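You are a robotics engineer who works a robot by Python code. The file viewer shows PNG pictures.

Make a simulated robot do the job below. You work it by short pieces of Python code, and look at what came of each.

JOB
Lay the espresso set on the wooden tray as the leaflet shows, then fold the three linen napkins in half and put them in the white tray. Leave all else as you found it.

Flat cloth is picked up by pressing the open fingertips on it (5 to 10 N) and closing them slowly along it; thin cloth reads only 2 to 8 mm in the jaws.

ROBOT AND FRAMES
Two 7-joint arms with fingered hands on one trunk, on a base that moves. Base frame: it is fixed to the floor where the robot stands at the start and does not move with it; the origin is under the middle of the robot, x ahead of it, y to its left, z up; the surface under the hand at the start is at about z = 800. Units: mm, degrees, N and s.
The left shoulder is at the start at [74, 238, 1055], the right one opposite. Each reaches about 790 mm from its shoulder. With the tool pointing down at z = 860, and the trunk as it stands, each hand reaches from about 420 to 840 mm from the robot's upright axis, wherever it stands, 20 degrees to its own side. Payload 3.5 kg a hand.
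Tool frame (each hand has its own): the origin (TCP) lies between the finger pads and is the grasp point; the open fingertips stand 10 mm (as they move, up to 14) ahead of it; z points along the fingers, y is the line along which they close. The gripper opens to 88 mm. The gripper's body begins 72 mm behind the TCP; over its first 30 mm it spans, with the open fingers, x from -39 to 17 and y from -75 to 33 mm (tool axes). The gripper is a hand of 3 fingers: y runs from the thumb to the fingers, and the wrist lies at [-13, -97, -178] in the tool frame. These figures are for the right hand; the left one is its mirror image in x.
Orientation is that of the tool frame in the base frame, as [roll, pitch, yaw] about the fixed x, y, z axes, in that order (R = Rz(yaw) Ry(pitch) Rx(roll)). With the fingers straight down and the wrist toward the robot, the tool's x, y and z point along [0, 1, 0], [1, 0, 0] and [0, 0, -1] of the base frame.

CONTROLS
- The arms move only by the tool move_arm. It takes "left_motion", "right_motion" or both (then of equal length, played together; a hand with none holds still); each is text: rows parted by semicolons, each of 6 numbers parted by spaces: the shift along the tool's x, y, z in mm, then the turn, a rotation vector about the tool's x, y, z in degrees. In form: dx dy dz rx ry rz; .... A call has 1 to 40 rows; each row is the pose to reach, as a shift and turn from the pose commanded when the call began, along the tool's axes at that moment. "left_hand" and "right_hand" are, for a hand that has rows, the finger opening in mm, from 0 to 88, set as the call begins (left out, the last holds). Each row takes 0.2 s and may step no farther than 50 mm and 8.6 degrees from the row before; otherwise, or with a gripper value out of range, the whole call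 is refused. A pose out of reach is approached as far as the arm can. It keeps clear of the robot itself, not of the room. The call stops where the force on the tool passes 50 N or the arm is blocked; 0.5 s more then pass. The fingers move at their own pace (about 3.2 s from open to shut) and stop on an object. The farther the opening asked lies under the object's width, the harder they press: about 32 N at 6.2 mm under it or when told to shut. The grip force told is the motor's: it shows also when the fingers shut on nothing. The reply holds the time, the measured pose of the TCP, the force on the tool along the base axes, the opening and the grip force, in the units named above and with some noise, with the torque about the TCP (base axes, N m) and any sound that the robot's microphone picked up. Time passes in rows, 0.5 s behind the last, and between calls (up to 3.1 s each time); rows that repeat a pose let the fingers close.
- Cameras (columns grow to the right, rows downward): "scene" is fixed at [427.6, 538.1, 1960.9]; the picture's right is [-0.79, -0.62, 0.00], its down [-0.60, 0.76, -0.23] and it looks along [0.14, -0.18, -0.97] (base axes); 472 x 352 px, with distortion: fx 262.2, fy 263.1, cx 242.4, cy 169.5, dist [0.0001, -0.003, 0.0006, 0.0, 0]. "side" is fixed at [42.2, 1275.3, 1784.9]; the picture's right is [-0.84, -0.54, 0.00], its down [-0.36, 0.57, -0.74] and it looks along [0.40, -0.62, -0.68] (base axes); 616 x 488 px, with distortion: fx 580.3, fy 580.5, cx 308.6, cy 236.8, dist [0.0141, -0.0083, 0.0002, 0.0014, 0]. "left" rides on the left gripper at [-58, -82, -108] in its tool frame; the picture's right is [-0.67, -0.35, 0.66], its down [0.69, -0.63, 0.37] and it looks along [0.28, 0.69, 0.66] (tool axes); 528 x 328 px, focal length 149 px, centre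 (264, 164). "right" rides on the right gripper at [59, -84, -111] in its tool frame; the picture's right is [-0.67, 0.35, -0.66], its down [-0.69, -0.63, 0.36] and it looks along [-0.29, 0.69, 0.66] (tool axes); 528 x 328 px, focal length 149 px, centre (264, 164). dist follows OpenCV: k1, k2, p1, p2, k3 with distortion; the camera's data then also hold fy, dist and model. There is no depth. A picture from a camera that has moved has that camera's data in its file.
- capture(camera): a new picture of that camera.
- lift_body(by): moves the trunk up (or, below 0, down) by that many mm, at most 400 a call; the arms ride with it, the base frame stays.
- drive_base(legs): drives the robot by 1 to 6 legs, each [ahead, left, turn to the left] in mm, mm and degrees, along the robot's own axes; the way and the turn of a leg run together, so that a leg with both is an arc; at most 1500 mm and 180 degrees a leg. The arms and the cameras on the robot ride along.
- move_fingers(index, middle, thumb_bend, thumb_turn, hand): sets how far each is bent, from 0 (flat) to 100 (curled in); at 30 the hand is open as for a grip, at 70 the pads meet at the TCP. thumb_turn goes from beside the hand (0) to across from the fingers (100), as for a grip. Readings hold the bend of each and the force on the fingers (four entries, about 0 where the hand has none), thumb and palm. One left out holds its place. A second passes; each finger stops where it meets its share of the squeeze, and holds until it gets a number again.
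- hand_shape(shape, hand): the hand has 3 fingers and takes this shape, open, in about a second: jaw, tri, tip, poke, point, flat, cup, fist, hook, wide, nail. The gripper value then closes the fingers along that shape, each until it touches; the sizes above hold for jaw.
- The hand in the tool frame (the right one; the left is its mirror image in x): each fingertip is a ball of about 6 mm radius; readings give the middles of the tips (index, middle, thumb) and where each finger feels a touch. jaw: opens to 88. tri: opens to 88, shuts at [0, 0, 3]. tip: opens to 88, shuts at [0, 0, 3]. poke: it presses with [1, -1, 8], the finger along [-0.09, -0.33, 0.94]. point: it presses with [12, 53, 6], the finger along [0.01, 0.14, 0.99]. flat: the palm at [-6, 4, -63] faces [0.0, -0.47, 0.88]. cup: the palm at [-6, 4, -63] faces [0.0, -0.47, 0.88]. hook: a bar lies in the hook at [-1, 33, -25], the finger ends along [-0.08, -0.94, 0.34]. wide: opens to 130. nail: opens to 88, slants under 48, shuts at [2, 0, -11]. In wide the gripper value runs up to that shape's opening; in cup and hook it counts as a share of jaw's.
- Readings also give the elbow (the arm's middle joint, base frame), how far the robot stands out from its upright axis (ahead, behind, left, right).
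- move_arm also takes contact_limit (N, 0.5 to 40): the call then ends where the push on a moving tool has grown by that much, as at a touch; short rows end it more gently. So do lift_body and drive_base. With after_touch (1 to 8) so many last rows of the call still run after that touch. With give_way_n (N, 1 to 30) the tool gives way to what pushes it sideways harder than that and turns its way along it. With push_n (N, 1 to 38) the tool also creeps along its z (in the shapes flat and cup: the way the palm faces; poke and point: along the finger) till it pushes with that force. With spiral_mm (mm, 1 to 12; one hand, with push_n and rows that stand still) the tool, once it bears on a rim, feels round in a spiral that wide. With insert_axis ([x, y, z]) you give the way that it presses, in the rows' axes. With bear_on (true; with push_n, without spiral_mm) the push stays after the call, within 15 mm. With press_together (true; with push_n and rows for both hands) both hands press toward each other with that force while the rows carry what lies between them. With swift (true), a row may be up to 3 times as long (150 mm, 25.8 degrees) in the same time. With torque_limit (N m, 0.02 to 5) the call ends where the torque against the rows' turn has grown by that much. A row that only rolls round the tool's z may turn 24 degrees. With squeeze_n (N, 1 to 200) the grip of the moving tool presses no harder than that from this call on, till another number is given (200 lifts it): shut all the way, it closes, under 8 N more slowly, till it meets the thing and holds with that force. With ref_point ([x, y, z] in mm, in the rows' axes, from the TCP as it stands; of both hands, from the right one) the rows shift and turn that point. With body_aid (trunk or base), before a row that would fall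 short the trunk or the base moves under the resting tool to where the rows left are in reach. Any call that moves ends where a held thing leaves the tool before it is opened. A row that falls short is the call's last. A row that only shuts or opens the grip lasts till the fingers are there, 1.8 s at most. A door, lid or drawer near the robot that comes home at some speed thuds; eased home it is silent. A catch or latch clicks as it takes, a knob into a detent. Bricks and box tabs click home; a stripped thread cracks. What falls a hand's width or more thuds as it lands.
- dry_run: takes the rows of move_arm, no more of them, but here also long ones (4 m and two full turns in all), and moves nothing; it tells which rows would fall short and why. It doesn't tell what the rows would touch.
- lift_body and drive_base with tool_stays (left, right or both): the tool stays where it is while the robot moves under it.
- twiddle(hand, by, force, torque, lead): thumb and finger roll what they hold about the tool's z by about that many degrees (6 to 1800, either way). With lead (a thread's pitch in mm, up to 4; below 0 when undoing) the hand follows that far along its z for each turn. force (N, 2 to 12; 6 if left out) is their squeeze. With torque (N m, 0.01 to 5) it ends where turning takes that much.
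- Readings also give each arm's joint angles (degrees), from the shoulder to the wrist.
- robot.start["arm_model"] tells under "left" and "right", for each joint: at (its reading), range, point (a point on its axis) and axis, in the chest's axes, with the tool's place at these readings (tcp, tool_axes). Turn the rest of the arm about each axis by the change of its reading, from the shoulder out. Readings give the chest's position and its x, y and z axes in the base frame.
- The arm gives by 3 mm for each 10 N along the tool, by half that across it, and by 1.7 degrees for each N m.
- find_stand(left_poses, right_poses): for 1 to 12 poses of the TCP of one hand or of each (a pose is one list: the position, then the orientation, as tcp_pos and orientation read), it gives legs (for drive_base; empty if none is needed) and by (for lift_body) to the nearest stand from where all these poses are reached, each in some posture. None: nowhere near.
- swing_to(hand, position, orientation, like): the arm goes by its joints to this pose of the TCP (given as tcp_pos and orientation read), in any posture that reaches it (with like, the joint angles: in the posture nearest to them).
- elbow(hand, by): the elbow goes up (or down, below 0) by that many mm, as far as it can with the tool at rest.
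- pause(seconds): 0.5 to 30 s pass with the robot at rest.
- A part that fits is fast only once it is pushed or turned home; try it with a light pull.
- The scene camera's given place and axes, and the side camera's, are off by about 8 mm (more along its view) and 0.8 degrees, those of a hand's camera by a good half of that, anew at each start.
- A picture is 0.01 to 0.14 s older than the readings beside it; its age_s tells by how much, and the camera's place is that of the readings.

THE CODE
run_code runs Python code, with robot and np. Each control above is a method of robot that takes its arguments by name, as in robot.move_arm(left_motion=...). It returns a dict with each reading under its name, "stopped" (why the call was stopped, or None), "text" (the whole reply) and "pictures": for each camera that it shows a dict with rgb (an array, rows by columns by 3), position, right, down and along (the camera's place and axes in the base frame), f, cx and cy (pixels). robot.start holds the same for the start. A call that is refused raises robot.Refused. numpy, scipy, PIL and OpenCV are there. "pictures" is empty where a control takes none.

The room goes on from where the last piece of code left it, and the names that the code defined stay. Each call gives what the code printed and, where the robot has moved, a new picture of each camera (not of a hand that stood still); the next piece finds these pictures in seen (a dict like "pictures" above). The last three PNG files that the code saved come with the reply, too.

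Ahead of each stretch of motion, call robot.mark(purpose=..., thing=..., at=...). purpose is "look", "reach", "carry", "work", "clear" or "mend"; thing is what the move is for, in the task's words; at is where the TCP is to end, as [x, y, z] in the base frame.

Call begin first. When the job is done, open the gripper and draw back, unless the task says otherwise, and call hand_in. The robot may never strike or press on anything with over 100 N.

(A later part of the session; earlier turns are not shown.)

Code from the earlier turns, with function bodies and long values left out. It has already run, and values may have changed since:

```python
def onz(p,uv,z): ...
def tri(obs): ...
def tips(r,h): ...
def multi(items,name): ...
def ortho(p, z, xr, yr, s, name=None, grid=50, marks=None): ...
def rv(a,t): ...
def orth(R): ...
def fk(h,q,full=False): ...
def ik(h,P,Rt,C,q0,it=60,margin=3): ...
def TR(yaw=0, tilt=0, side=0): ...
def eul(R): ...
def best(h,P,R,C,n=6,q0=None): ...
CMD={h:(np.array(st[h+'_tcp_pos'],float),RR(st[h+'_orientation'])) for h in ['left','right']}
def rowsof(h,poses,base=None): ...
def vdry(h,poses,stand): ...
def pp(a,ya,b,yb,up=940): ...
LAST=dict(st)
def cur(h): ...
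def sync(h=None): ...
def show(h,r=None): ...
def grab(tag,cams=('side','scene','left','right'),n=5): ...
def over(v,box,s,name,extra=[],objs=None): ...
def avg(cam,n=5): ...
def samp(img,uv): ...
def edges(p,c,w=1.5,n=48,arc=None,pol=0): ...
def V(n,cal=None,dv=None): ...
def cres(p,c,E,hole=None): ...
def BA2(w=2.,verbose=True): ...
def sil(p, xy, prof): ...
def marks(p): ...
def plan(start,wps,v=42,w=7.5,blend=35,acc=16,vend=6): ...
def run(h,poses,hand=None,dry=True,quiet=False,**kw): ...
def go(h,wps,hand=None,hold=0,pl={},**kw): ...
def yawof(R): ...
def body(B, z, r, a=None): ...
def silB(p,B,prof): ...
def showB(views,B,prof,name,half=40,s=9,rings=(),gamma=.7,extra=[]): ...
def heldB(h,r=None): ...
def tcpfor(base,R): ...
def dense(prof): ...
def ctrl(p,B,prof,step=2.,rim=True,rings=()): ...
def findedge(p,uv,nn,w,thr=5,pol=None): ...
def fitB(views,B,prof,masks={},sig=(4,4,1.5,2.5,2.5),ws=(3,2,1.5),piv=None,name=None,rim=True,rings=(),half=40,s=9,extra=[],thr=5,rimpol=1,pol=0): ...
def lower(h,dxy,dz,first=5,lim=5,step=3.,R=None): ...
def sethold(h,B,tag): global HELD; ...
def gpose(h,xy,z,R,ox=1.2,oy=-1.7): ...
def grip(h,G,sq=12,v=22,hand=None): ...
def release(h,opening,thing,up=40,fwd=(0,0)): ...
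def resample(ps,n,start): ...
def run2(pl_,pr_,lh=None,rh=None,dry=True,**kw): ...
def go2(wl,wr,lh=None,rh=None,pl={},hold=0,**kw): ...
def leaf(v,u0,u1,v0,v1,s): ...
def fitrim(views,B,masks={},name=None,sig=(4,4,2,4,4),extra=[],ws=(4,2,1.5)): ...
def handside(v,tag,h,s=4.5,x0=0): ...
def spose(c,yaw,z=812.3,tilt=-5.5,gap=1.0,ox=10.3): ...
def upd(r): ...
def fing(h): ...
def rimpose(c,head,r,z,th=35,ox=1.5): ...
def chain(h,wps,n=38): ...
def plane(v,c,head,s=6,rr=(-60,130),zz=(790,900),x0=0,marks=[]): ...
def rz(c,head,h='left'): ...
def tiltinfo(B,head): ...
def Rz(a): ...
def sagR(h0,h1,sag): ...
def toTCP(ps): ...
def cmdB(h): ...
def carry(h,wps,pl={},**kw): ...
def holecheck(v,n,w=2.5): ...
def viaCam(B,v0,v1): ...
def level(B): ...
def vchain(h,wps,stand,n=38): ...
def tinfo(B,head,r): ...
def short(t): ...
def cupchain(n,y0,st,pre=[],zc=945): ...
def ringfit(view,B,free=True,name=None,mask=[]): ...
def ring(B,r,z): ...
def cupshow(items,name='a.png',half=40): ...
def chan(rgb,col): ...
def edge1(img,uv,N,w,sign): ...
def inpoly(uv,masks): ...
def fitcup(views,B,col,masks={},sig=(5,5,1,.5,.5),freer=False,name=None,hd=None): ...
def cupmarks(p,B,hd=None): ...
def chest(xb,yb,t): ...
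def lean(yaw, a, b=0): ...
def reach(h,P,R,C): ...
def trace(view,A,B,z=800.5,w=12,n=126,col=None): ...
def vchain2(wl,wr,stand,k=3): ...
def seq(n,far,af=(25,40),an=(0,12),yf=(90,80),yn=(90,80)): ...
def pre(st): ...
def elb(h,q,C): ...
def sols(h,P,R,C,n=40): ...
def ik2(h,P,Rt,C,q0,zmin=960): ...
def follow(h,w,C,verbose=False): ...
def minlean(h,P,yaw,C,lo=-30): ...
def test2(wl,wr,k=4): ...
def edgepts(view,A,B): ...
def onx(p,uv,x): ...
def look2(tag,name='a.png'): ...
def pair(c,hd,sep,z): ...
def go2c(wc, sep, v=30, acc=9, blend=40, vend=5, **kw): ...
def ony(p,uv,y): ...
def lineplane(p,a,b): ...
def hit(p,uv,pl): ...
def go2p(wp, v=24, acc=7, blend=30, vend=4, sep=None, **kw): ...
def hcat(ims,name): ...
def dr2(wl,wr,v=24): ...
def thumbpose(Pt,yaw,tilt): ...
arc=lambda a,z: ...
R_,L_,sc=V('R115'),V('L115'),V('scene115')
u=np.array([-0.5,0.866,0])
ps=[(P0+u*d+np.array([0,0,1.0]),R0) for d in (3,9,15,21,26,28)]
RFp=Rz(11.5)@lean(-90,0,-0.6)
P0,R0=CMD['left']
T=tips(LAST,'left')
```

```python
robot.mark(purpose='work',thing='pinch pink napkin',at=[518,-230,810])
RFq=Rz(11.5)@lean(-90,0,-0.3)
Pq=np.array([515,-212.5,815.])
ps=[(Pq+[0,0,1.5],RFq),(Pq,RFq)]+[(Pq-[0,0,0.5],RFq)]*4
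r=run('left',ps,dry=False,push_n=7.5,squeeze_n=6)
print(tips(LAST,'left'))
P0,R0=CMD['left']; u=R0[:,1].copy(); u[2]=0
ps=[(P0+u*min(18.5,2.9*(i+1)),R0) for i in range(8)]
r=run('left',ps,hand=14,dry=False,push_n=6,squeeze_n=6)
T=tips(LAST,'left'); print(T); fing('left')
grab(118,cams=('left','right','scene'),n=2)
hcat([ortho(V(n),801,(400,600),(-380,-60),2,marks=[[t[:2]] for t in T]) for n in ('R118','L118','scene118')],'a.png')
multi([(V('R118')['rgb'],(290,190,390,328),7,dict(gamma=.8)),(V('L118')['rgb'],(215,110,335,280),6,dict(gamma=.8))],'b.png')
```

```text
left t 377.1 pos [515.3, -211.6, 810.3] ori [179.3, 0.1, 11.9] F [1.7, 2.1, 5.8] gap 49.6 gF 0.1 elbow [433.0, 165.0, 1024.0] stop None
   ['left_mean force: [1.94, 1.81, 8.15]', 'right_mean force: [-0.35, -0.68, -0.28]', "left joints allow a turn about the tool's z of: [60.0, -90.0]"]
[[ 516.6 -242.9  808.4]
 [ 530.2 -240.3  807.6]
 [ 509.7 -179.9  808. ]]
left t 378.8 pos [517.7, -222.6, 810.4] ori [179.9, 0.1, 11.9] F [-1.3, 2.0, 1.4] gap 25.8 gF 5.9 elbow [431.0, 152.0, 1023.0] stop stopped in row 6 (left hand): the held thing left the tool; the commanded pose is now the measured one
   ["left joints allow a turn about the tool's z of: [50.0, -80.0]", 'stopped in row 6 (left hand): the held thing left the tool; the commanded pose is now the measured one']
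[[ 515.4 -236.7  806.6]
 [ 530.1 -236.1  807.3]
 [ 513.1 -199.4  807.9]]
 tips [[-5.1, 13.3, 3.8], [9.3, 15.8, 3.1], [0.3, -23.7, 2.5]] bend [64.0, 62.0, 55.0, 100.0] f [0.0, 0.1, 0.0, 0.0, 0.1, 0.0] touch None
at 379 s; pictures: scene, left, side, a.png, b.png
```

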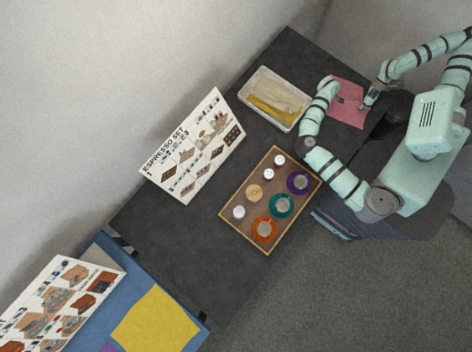

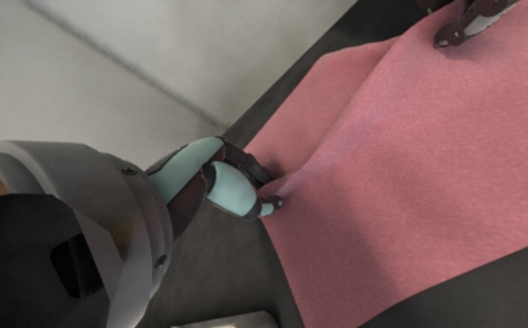

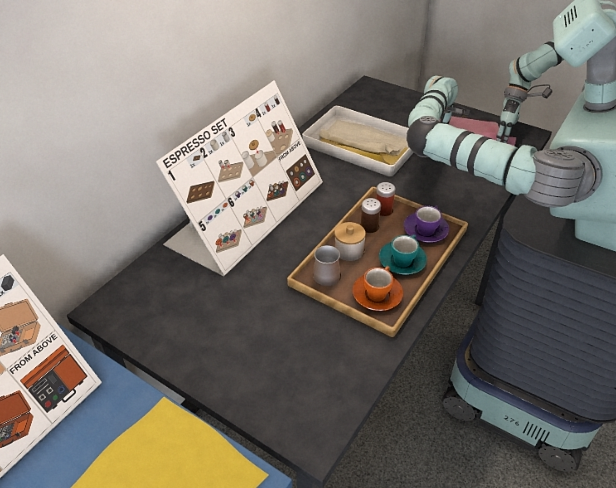

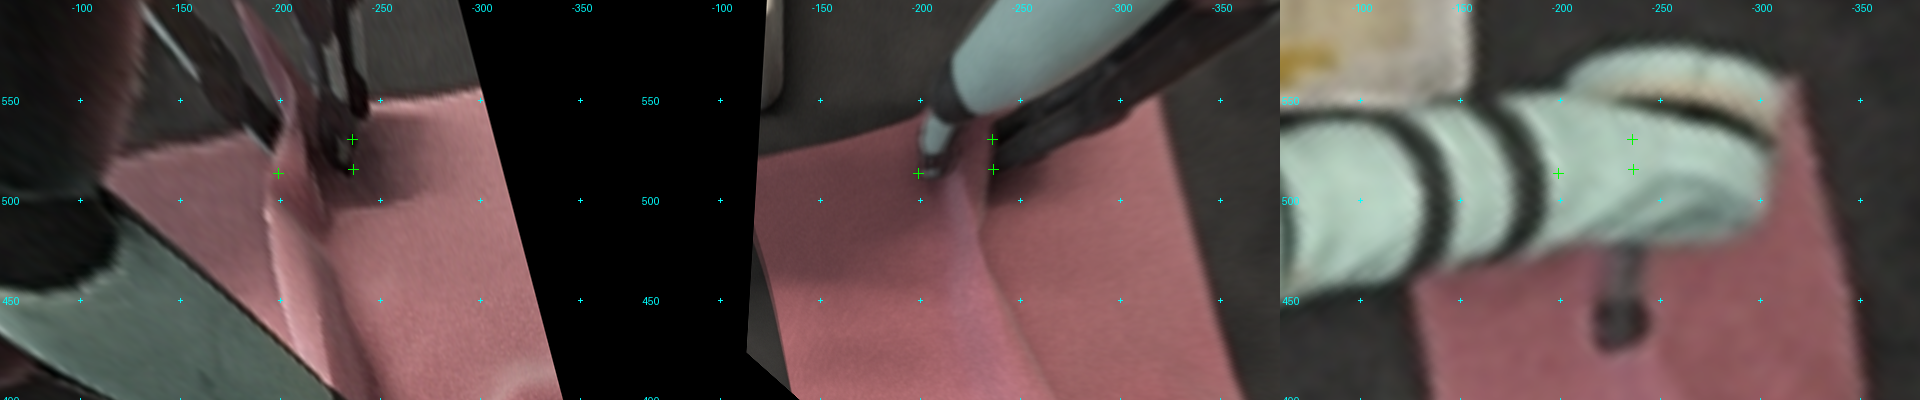

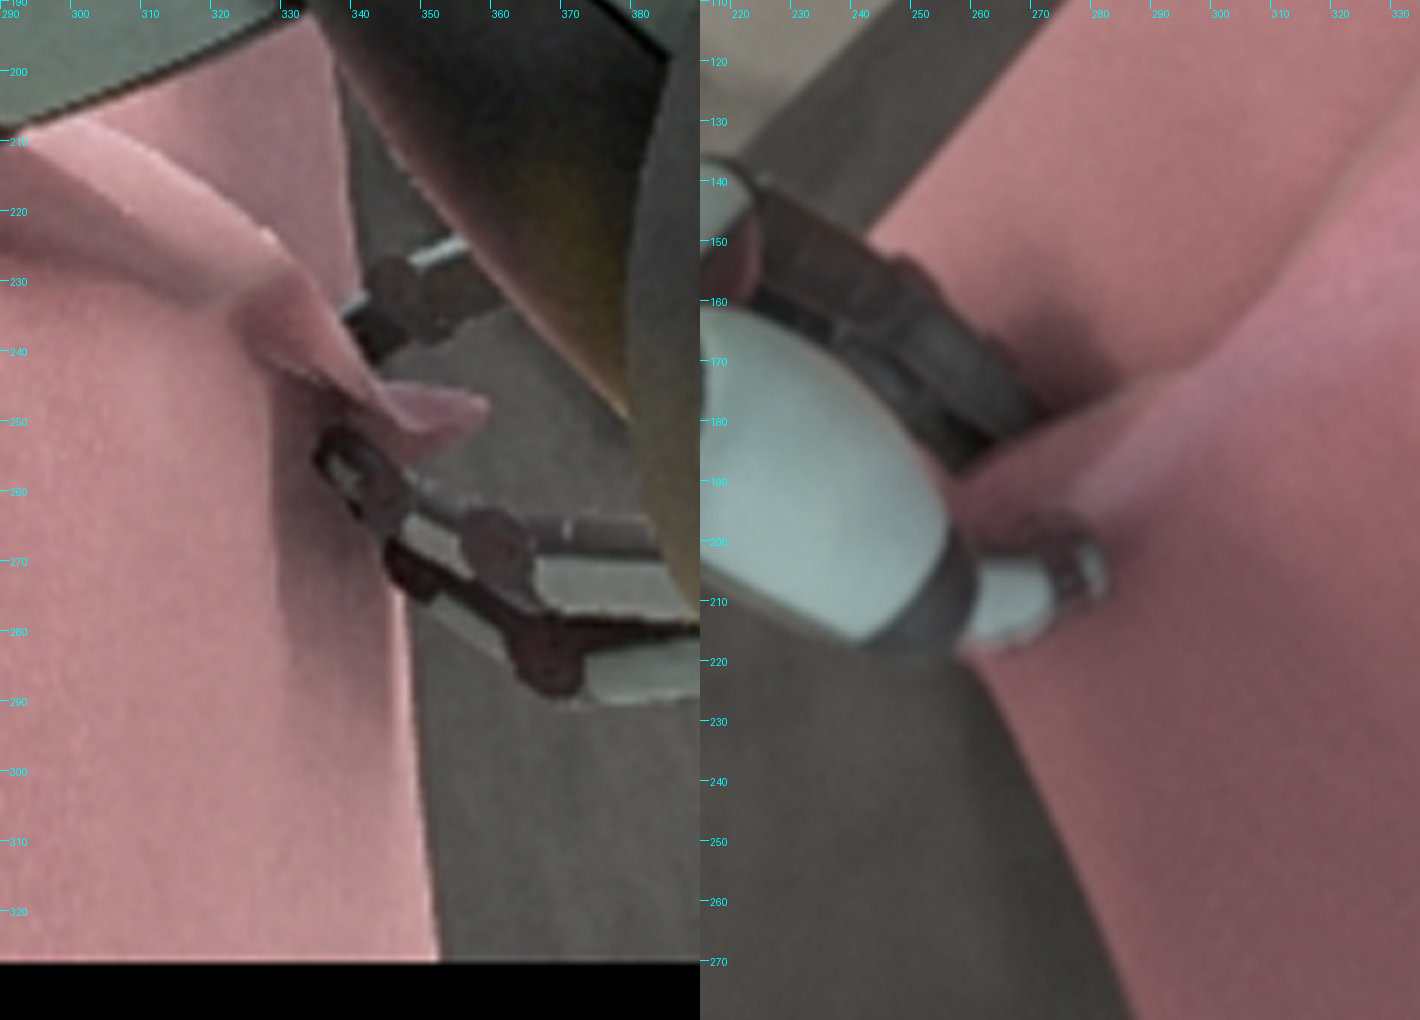

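```python
P0,R0=CMD['left']; u=R0[:,1].copy(); u[2]=0
R1=Rz(11.9)@lean(-90,0,-0.6)
ps=[(P0+u*min(10.5,2.1*(i+1)),R1) for i in range(9)]
r=run('left',ps,hand=0,dry=False,push_n=3.5,squeeze_n=6)
T=tips(LAST,'left'); print(T); fing('left')
grab(119,cams=('left','right','scene'),n=2)
hcat([ortho(V(n),801,(260,600),(-380,-60),2,marks=[[t[:2]] for t in T]) for n in ('R119','L119','scene119')],'a.png')
multi([(V('R119')['rgb'],(290,190,390,328),7,dict(gamma=.8)),(V('L119')['rgb'],(215,110,335,280),6,dict(gamma=.8))],'b.png')
```

```text
left t 381.1 pos [519.9, -233.0, 810.9] ori [179.4, 0.0, 11.9] F [-1.5, 2.2, 2.9] gap 0.0 gF 6.0 elbow [429.0, 142.0, 1021.0] stop None
   ['left_mean force: [-1.35, 2.7, 2.65]', 'right_mean force: [-1.14, -0.41, 0.23]', "left joints allow a turn about the tool's z of: [50.0, -70.0]"]
[[ 516.1 -234.9  808.1]
 [ 528.8 -230.6  807.2]
 [ 517.6 -222.2  807.7]]
 tips [[-4.1, 1.0, 2.8], [9.2, -0.6, 3.7], [0.0, -11.1, 3.1]] bend [71.0, 72.0, 67.0, 100.0] f [0.1, 0.1, 0.1, 0.0, 0.0, 0.1] touch None
at 381 s; pictures: scene, left, side, a.png, b.png
```

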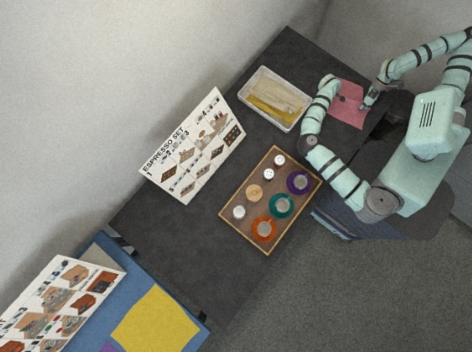

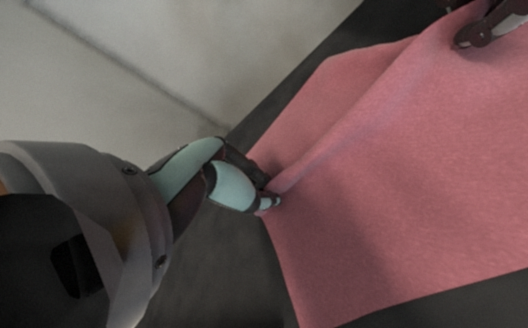

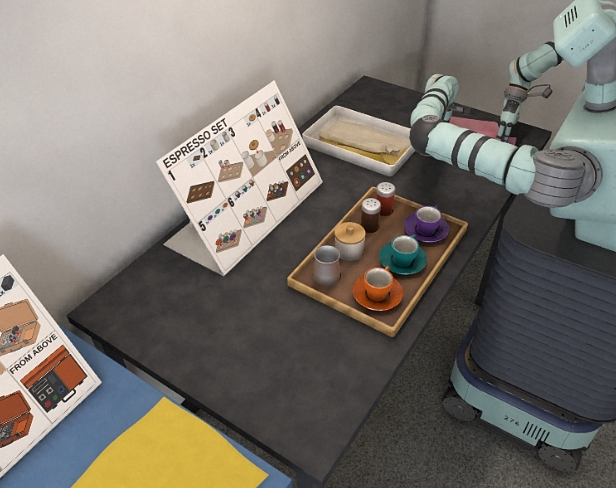

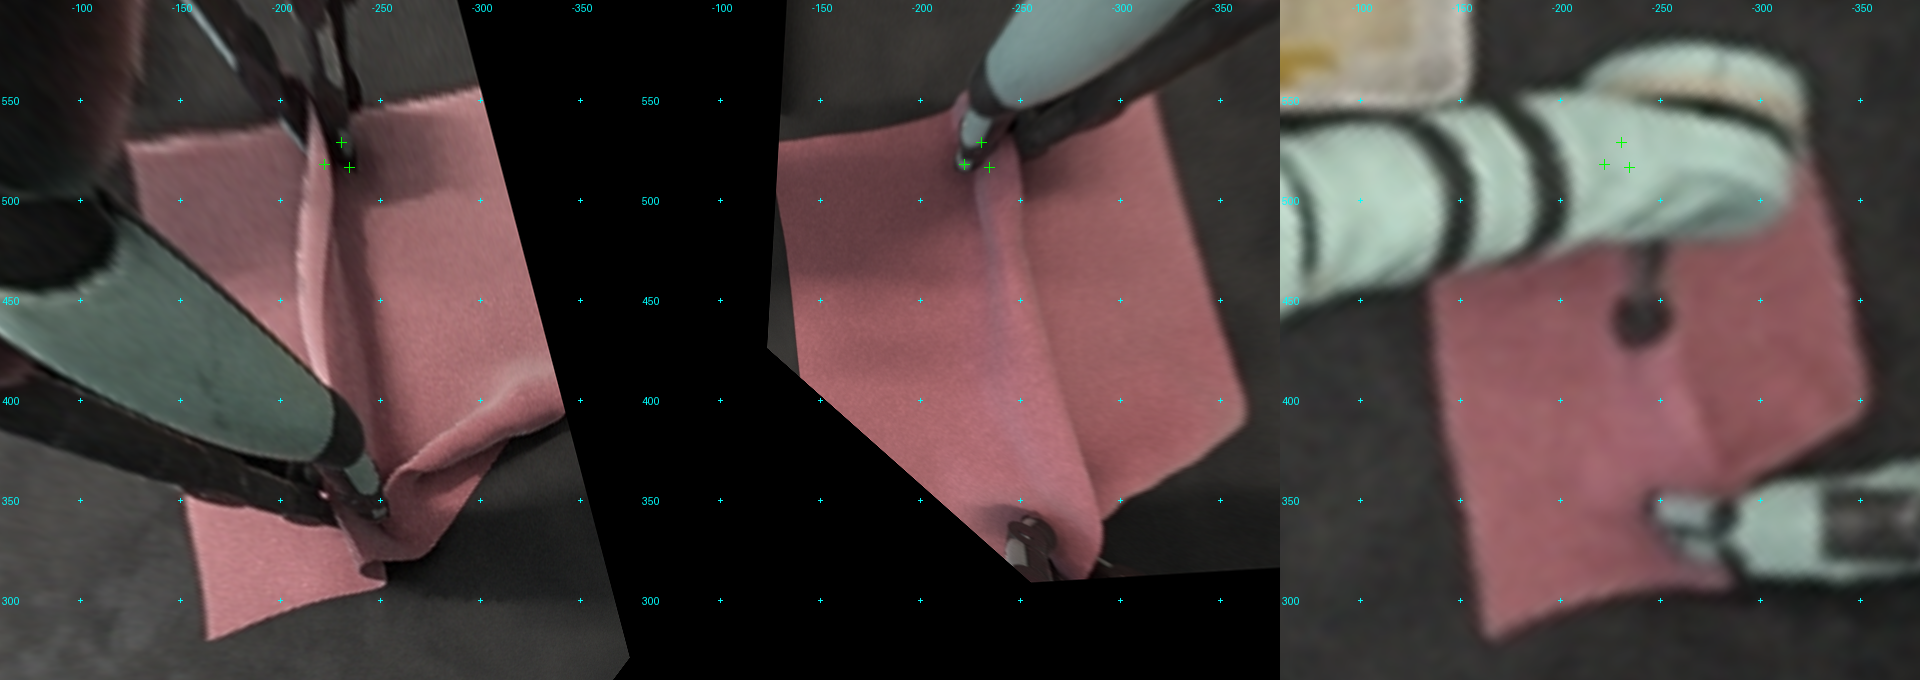

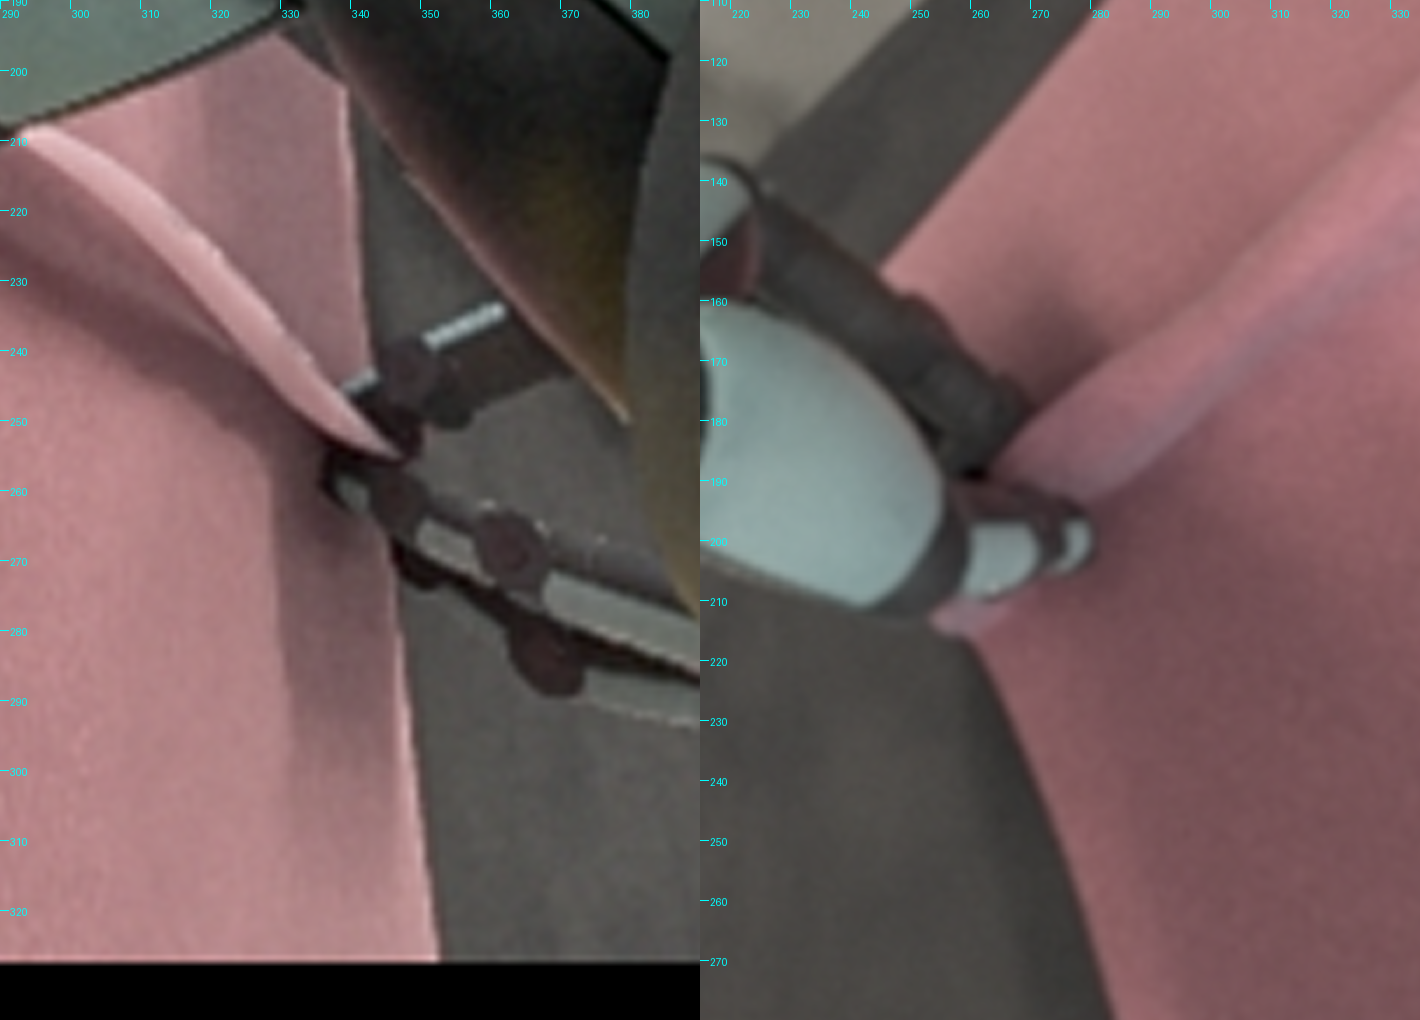

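```python
sync('left')
robot.mark(purpose='carry',thing='pink napkin',at=[535,-225,965])
wp=[((521,-234,860),lean(-84,0),(338,-248,861),lean(92,0)),((537,-225,966),lean(-87,2),(352.5,-228,966),lean(90,0))]
r=go2p(wp,v=18,acc=4,blend=25,vend=5)
fing('left'); fing('right')
grab(120,n=1)
multi([(V('R120')['rgb'],(150,140,370,290),4,dict(gamma=.7)),(V('side120')['rgb'],(410,50,540,170),7,dict(gamma=.8))],'a.png')
```

```text
rows 13
left t 384.2 pos [537.5, -224.3, 964.8] ori [179.6, -2.0, 3.1] F [-1.3, 0.3, -0.4] gap 0.0 gF 6.6 elbow [427.0, 137.0, 1095.0] stop None
right t 384.2 pos [353.1, -227.8, 965.2] ori [-179.9, -0.4, -180.0] F [-0.8, -1.9, -2.2] gap 2.9 gF 5.9 elbow [196.0, -555.0, 1116.0] stop None
 tips [[-4.1, 1.0, 2.8], [8.7, -0.4, 2.7], [-0.6, -9.5, 2.9]] bend [71.0, 72.0, 67.0, 100.0] f [0.0, 0.1, 0.0, 0.0, 0.0, 0.1] touch None
 tips [[4.8, 3.3, 2.7], [-8.9, 3.9, 3.3], [0.4, -8.1, 2.0]] bend [71.0, 71.0, 66.0, 100.0] f [0.1, 0.0, 0.0, 0.1, 0.0, 0.0] touch None
at 386 s; pictures: scene, right, left, side, a.png
```

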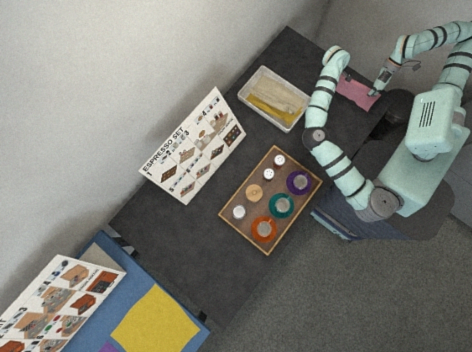

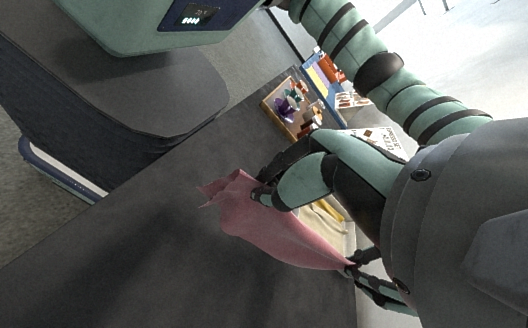

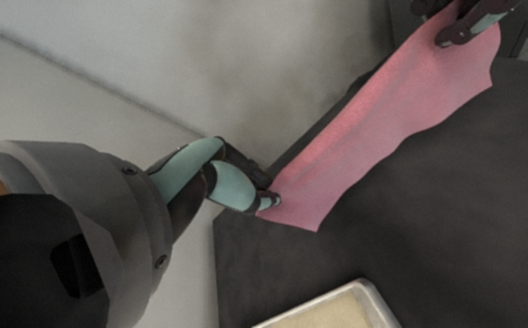

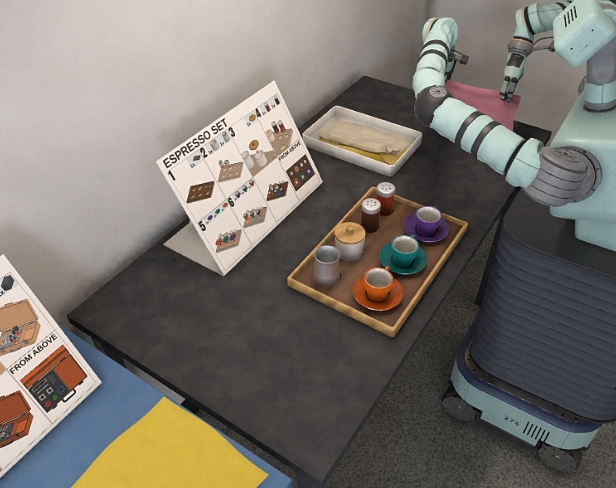

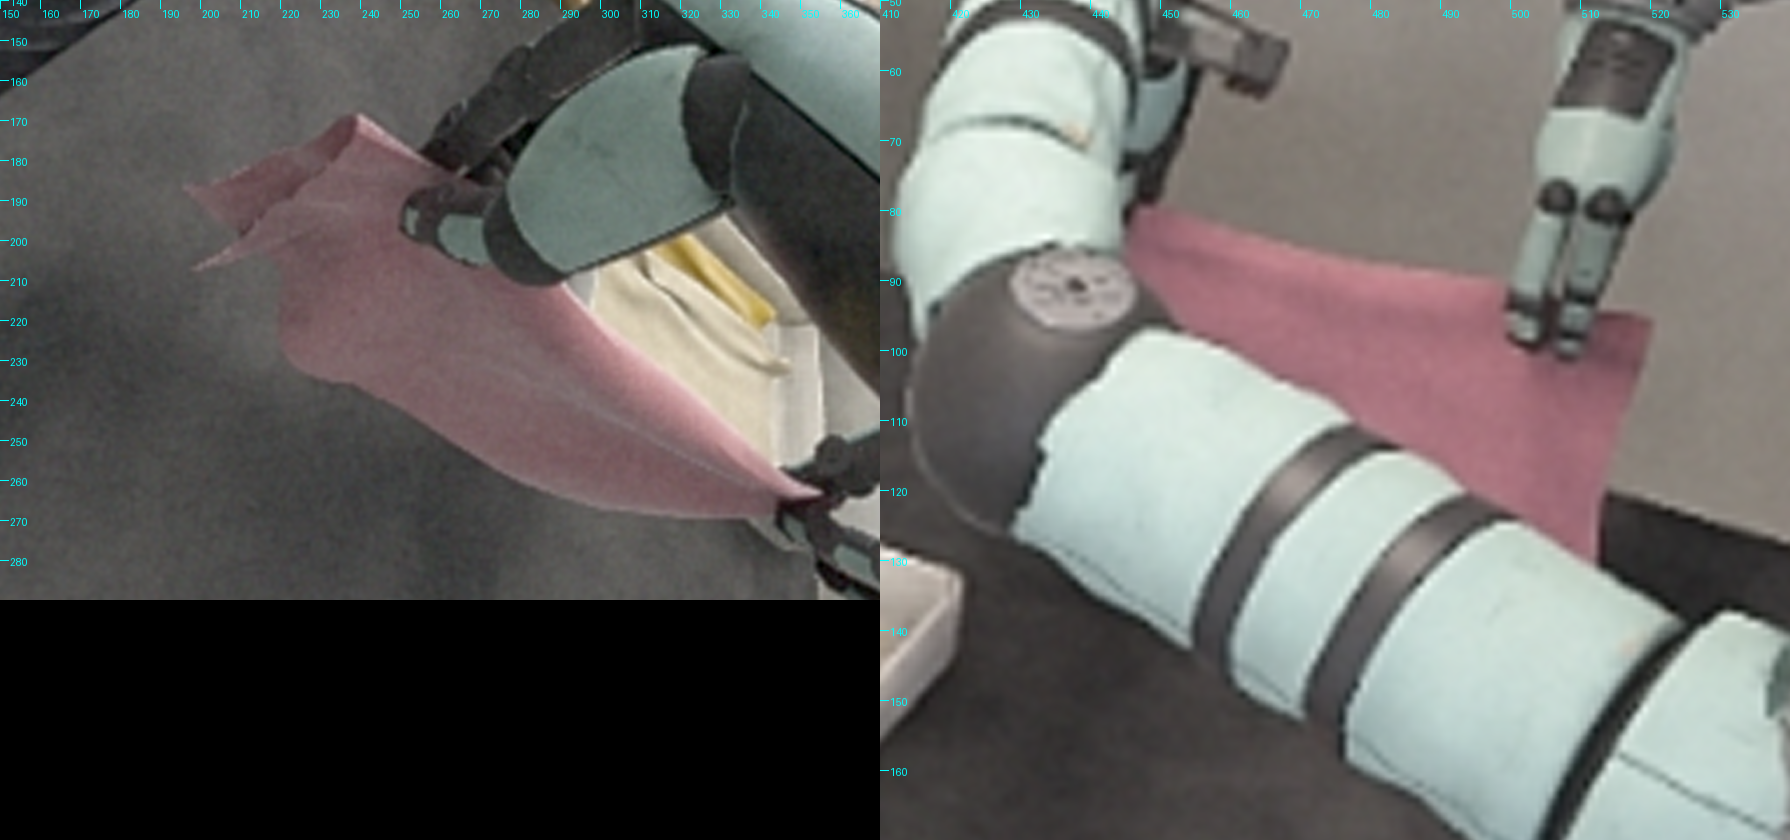

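```python
robot.mark(purpose='carry',thing='pink napkin',at=[787,28,950])
RLa=lean(-82,26); RRa=lean(90,0)
wp=[((655,-95,972),lean(-85,14),(471,-92,971),RRa),
    ((783,24,972),RLa,(601,24,970),RRa),
    ((786,28,952),RLa,(604,27,949),RRa)]
r=go2p(wp,v=26,acc=6,blend=35,vend=2)
fing('left'); fing('right')
grab(121,n=1)
multi([(V('side121')['rgb'],(295,70,425,190),7,dict(gamma=.8)),(V('R121')['rgb'],(150,140,370,290),4,dict(gamma=.8))],'a.png')
multi([(V('L121')['rgb'],(250,0,528,240),4,dict(gamma=.9)),(V('scene121')['rgb'],(230,55,330,135),7,dict(gamma=.8))],'b.png')
```

```text
rows 20
left t 392.1 pos [785.9, 29.4, 948.8] ori [175.8, -25.8, 9.2] F [0.9, 1.1, -0.2] gap 0.0 gF 5.3 elbow [435.0, 226.0, 1062.0] stop None
right t 392.1 pos [605.5, 26.6, 947.3] ori [-179.9, -0.4, -180.0] F [-0.2, 0.3, 0.7] gap 2.9 gF 6.2 elbow [437.0, -282.0, 1047.0] stop None
 tips [[-4.1, 1.0, 2.8], [8.7, -0.4, 2.7], [-0.6, -9.5, 2.9]] bend [71.0, 72.0, 67.0, 100.0] f [0.1, 0.0, 0.0, 0.0, 0.0, 0.0] touch None
 tips [[4.8, 3.3, 2.7], [-8.9, 3.9, 3.3], [0.4, -8.1, 2.0]] bend [71.0, 71.0, 66.0, 100.0] f [0.0, 0.0, 0.0, 0.1, 0.0, 0.0] touch None
at 392 s; pictures: scene, right, left, side, a.png, b.png
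```

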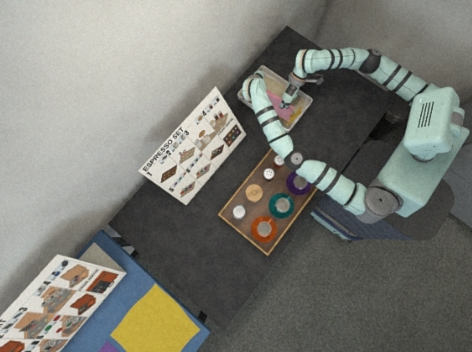

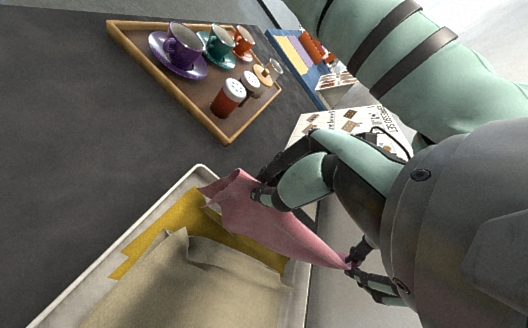

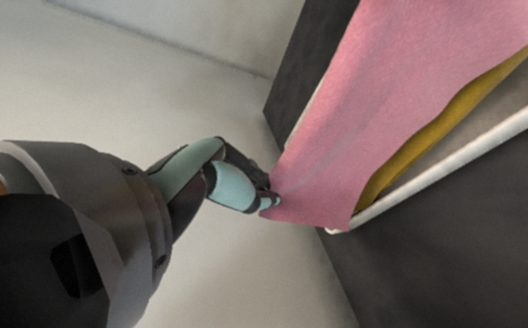

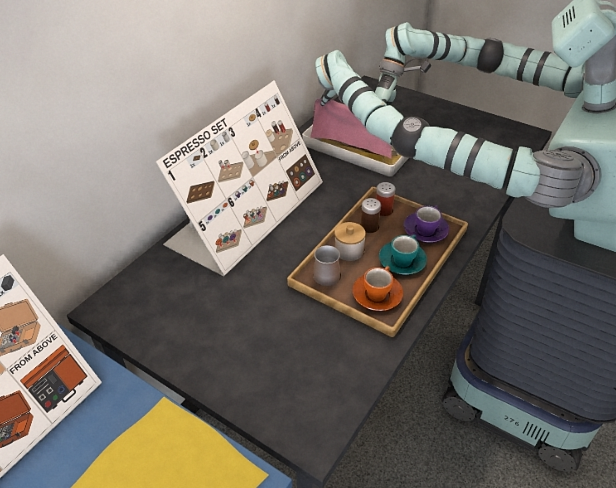

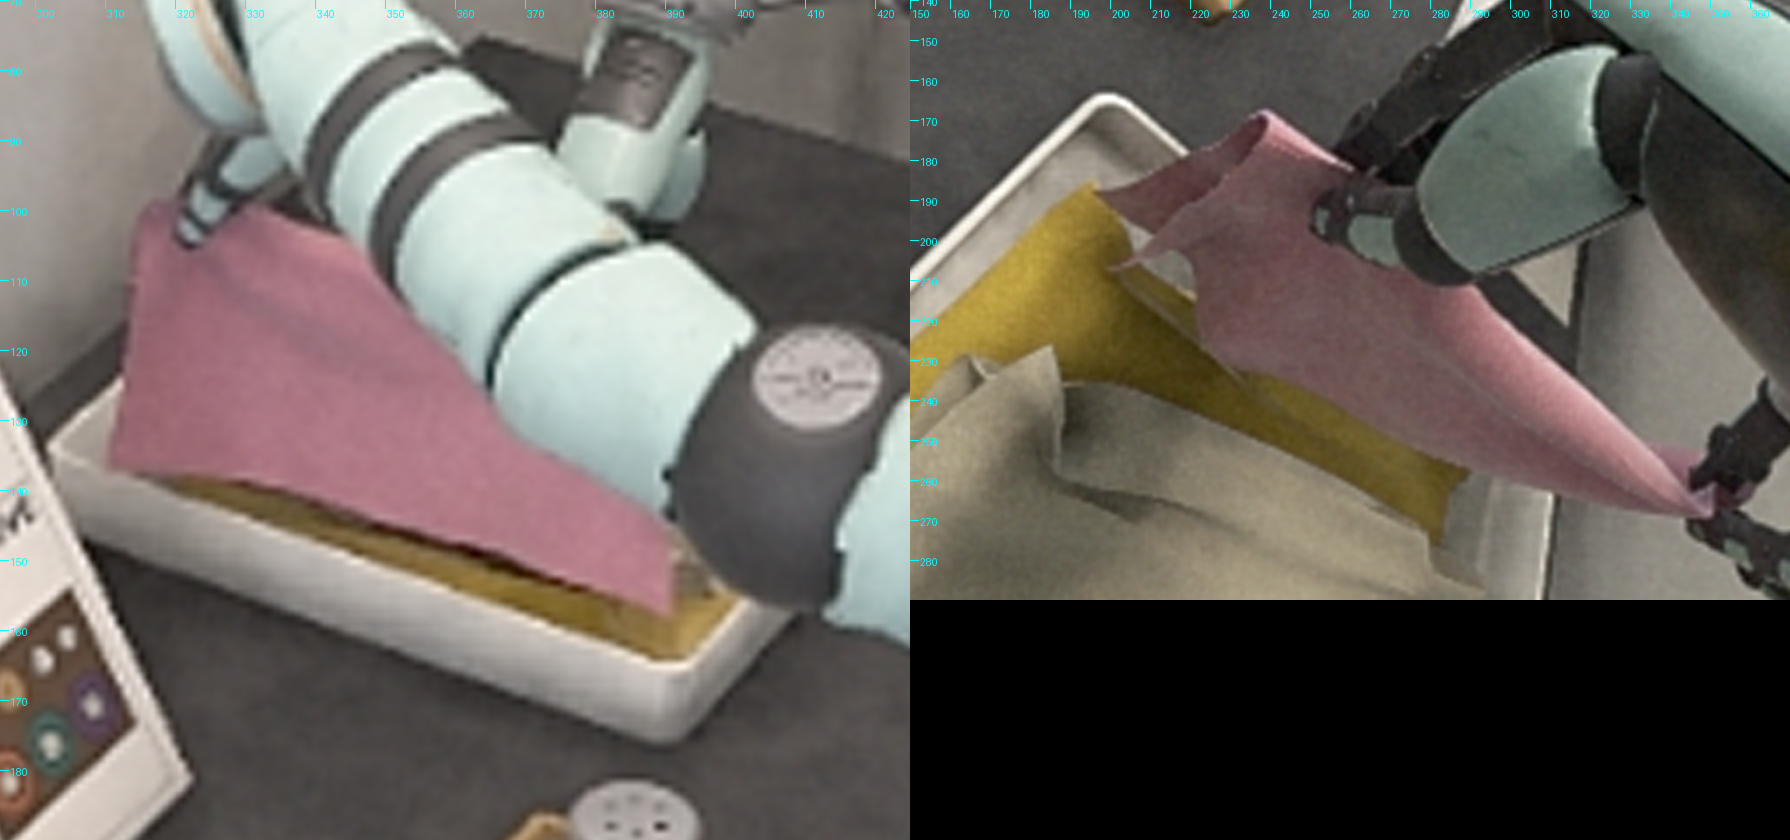

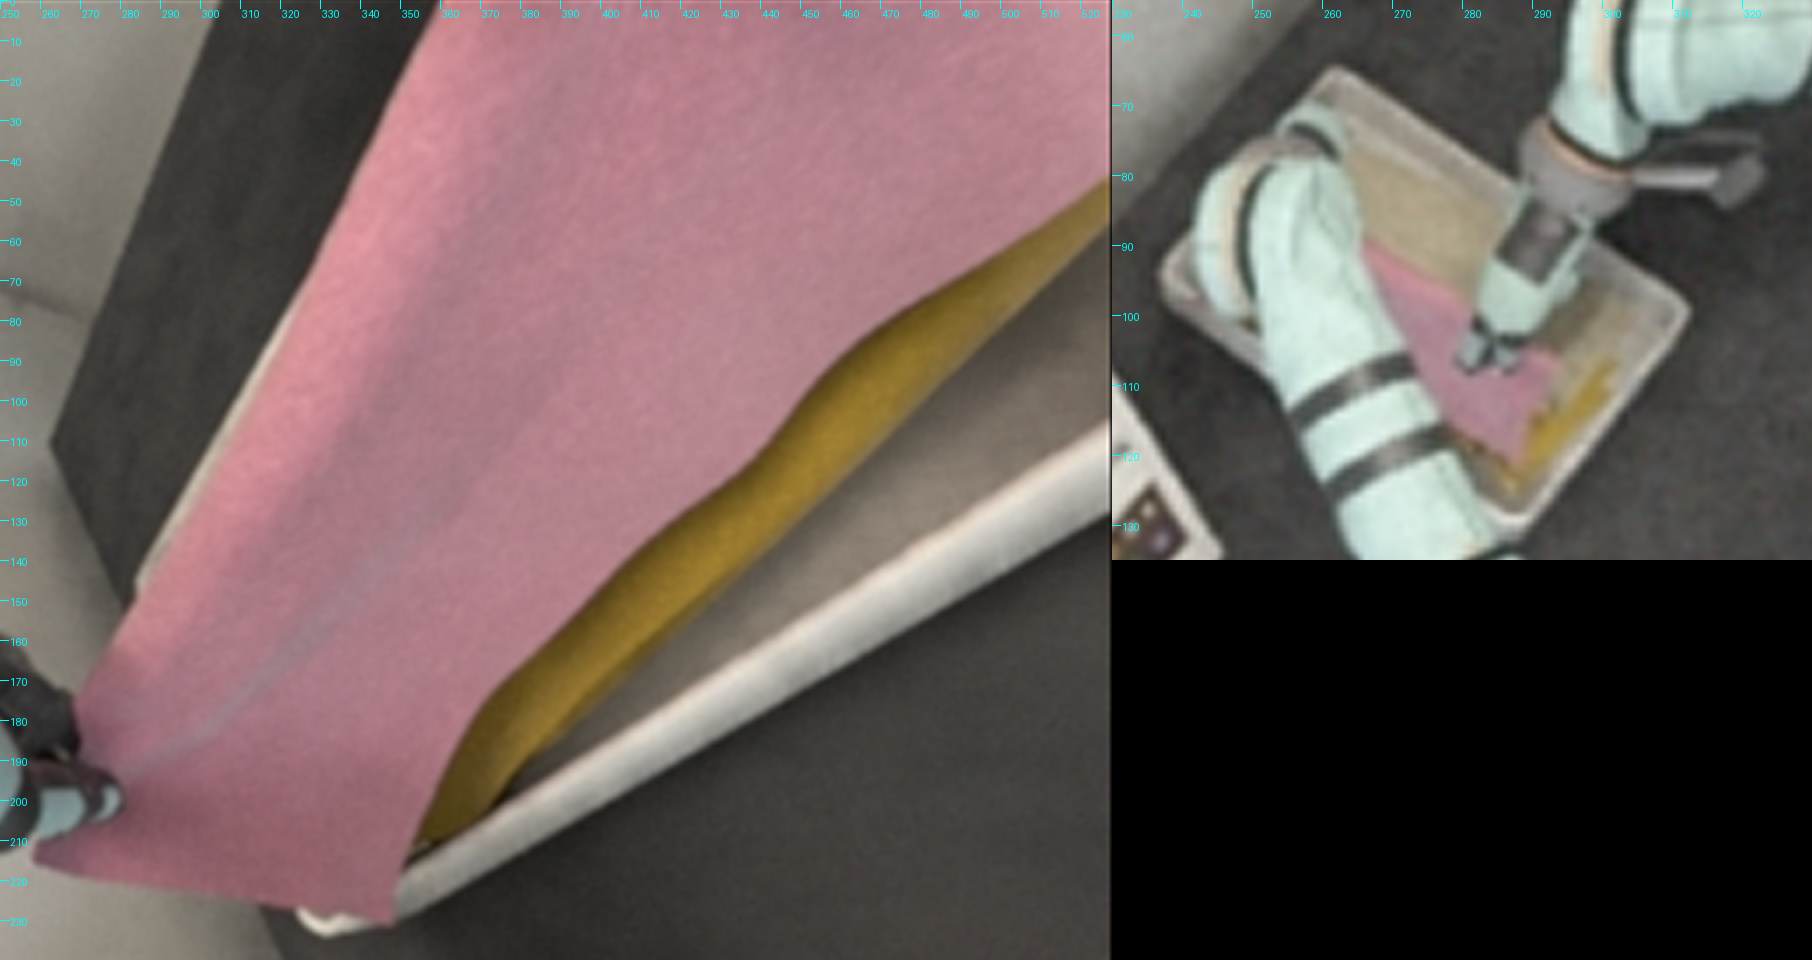

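```python
s,R_,L_,sc=V('side121'),V('R121'),V('L121'),V('scene121')
print('far +y',tri([(L_,(348.5,232)),(s,(310.5,137))]))
print('near +y',tri([(R_,(196,187)),(s,(391,158)),(sc,(288.5,121.5))]))
for x in (575,585,595): print('near -y',onx(R_,(199,208),x))
for x in (790,805,815): print('far -y?',onx(R_,(310,264),x),onx(R_,(290,257),x))
for uv in [(330,138),(345,142),(365,149)]: print(uv,[np.round(ony(s,uv,y)) for y in (20,35)])
print(tips(LAST,'left'),tips(LAST,'right'))
```

```text
far +y (array([801.5,  79.3, 849.7]), [array([-0.3,  0.2]), array([0.1, 0.1])])
near +y (array([567.7,  31.4, 838.2]), [array([0.3, 0.9]), array([-0.2, -0.4]), array([0.2, 0.5])])
near -y [575.  -14.9 915.5]
near -y [585.    4.4 858.9]
near -y [595.   23.7 802.4]
far -y? [790.  33. 877.] [790.   42.5 829.7]
far -y? [805.   39.  865.7] [805.   49.1 815.5]
far -y? [815.   43.  858.2] [815.   53.6 806. ]
(330, 138) [array([772.,  20., 824.]), array([763.,  35., 836.])]
(345, 142) [array([721.,  20., 828.]), array([713.,  35., 840.])]
(365, 149) [array([655.,  20., 828.]), array([647.,  35., 840.])]
[[783.6  27.8 944.6]
 [794.8  31.  950.1]
 [785.4  38.7 945.3]] [[600.7  29.9 944.6]
 [614.4  30.5 943.9]
 [605.1  18.5 945.3]]
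at 392 s; pictures: none, as the robot has not moved
```

```python
robot.mark(purpose='work',thing='fold pink napkin',at=[786,-14,893])
wp=[((786,12,932),lean(-82,27),(604,18,926),lean(90,0,1)),
    ((786,-14,895),lean(-81,28),(604,-12,890),lean(90,0,4))]
r=go2p(wp,v=12,acc=4,blend=15,vend=4)
grab(122,n=1)
multi([(V('side122')['rgb'],(295,70,425,190),7,dict(gamma=.8)),(V('R122')['rgb'],(150,140,370,310),4,dict(gamma=.8))],'a.png')
multi([(V('L122')['rgb'],(250,0,528,290),3,dict(gamma=.9)),(V('scene122')['rgb'],(230,55,330,135),7,dict(gamma=.8))],'b.png')
```

```text
rows 9
left t 394.5 pos [786.3, -13.6, 892.1] ori [175.0, -27.5, 10.0] F [-0.9, 1.0, 1.6] gap 0.0 gF 6.1 elbow [435.0, 206.0, 1030.0] stop None
right t 394.5 pos [604.9, -12.8, 888.2] ori [176.0, -0.6, -180.0] F [0.1, 0.8, 1.1] gap 2.9 gF 6.6 elbow [426.0, -327.9, 995.0] stop None
at 395 s; pictures: scene, right, left, side, a.png, b.png
```

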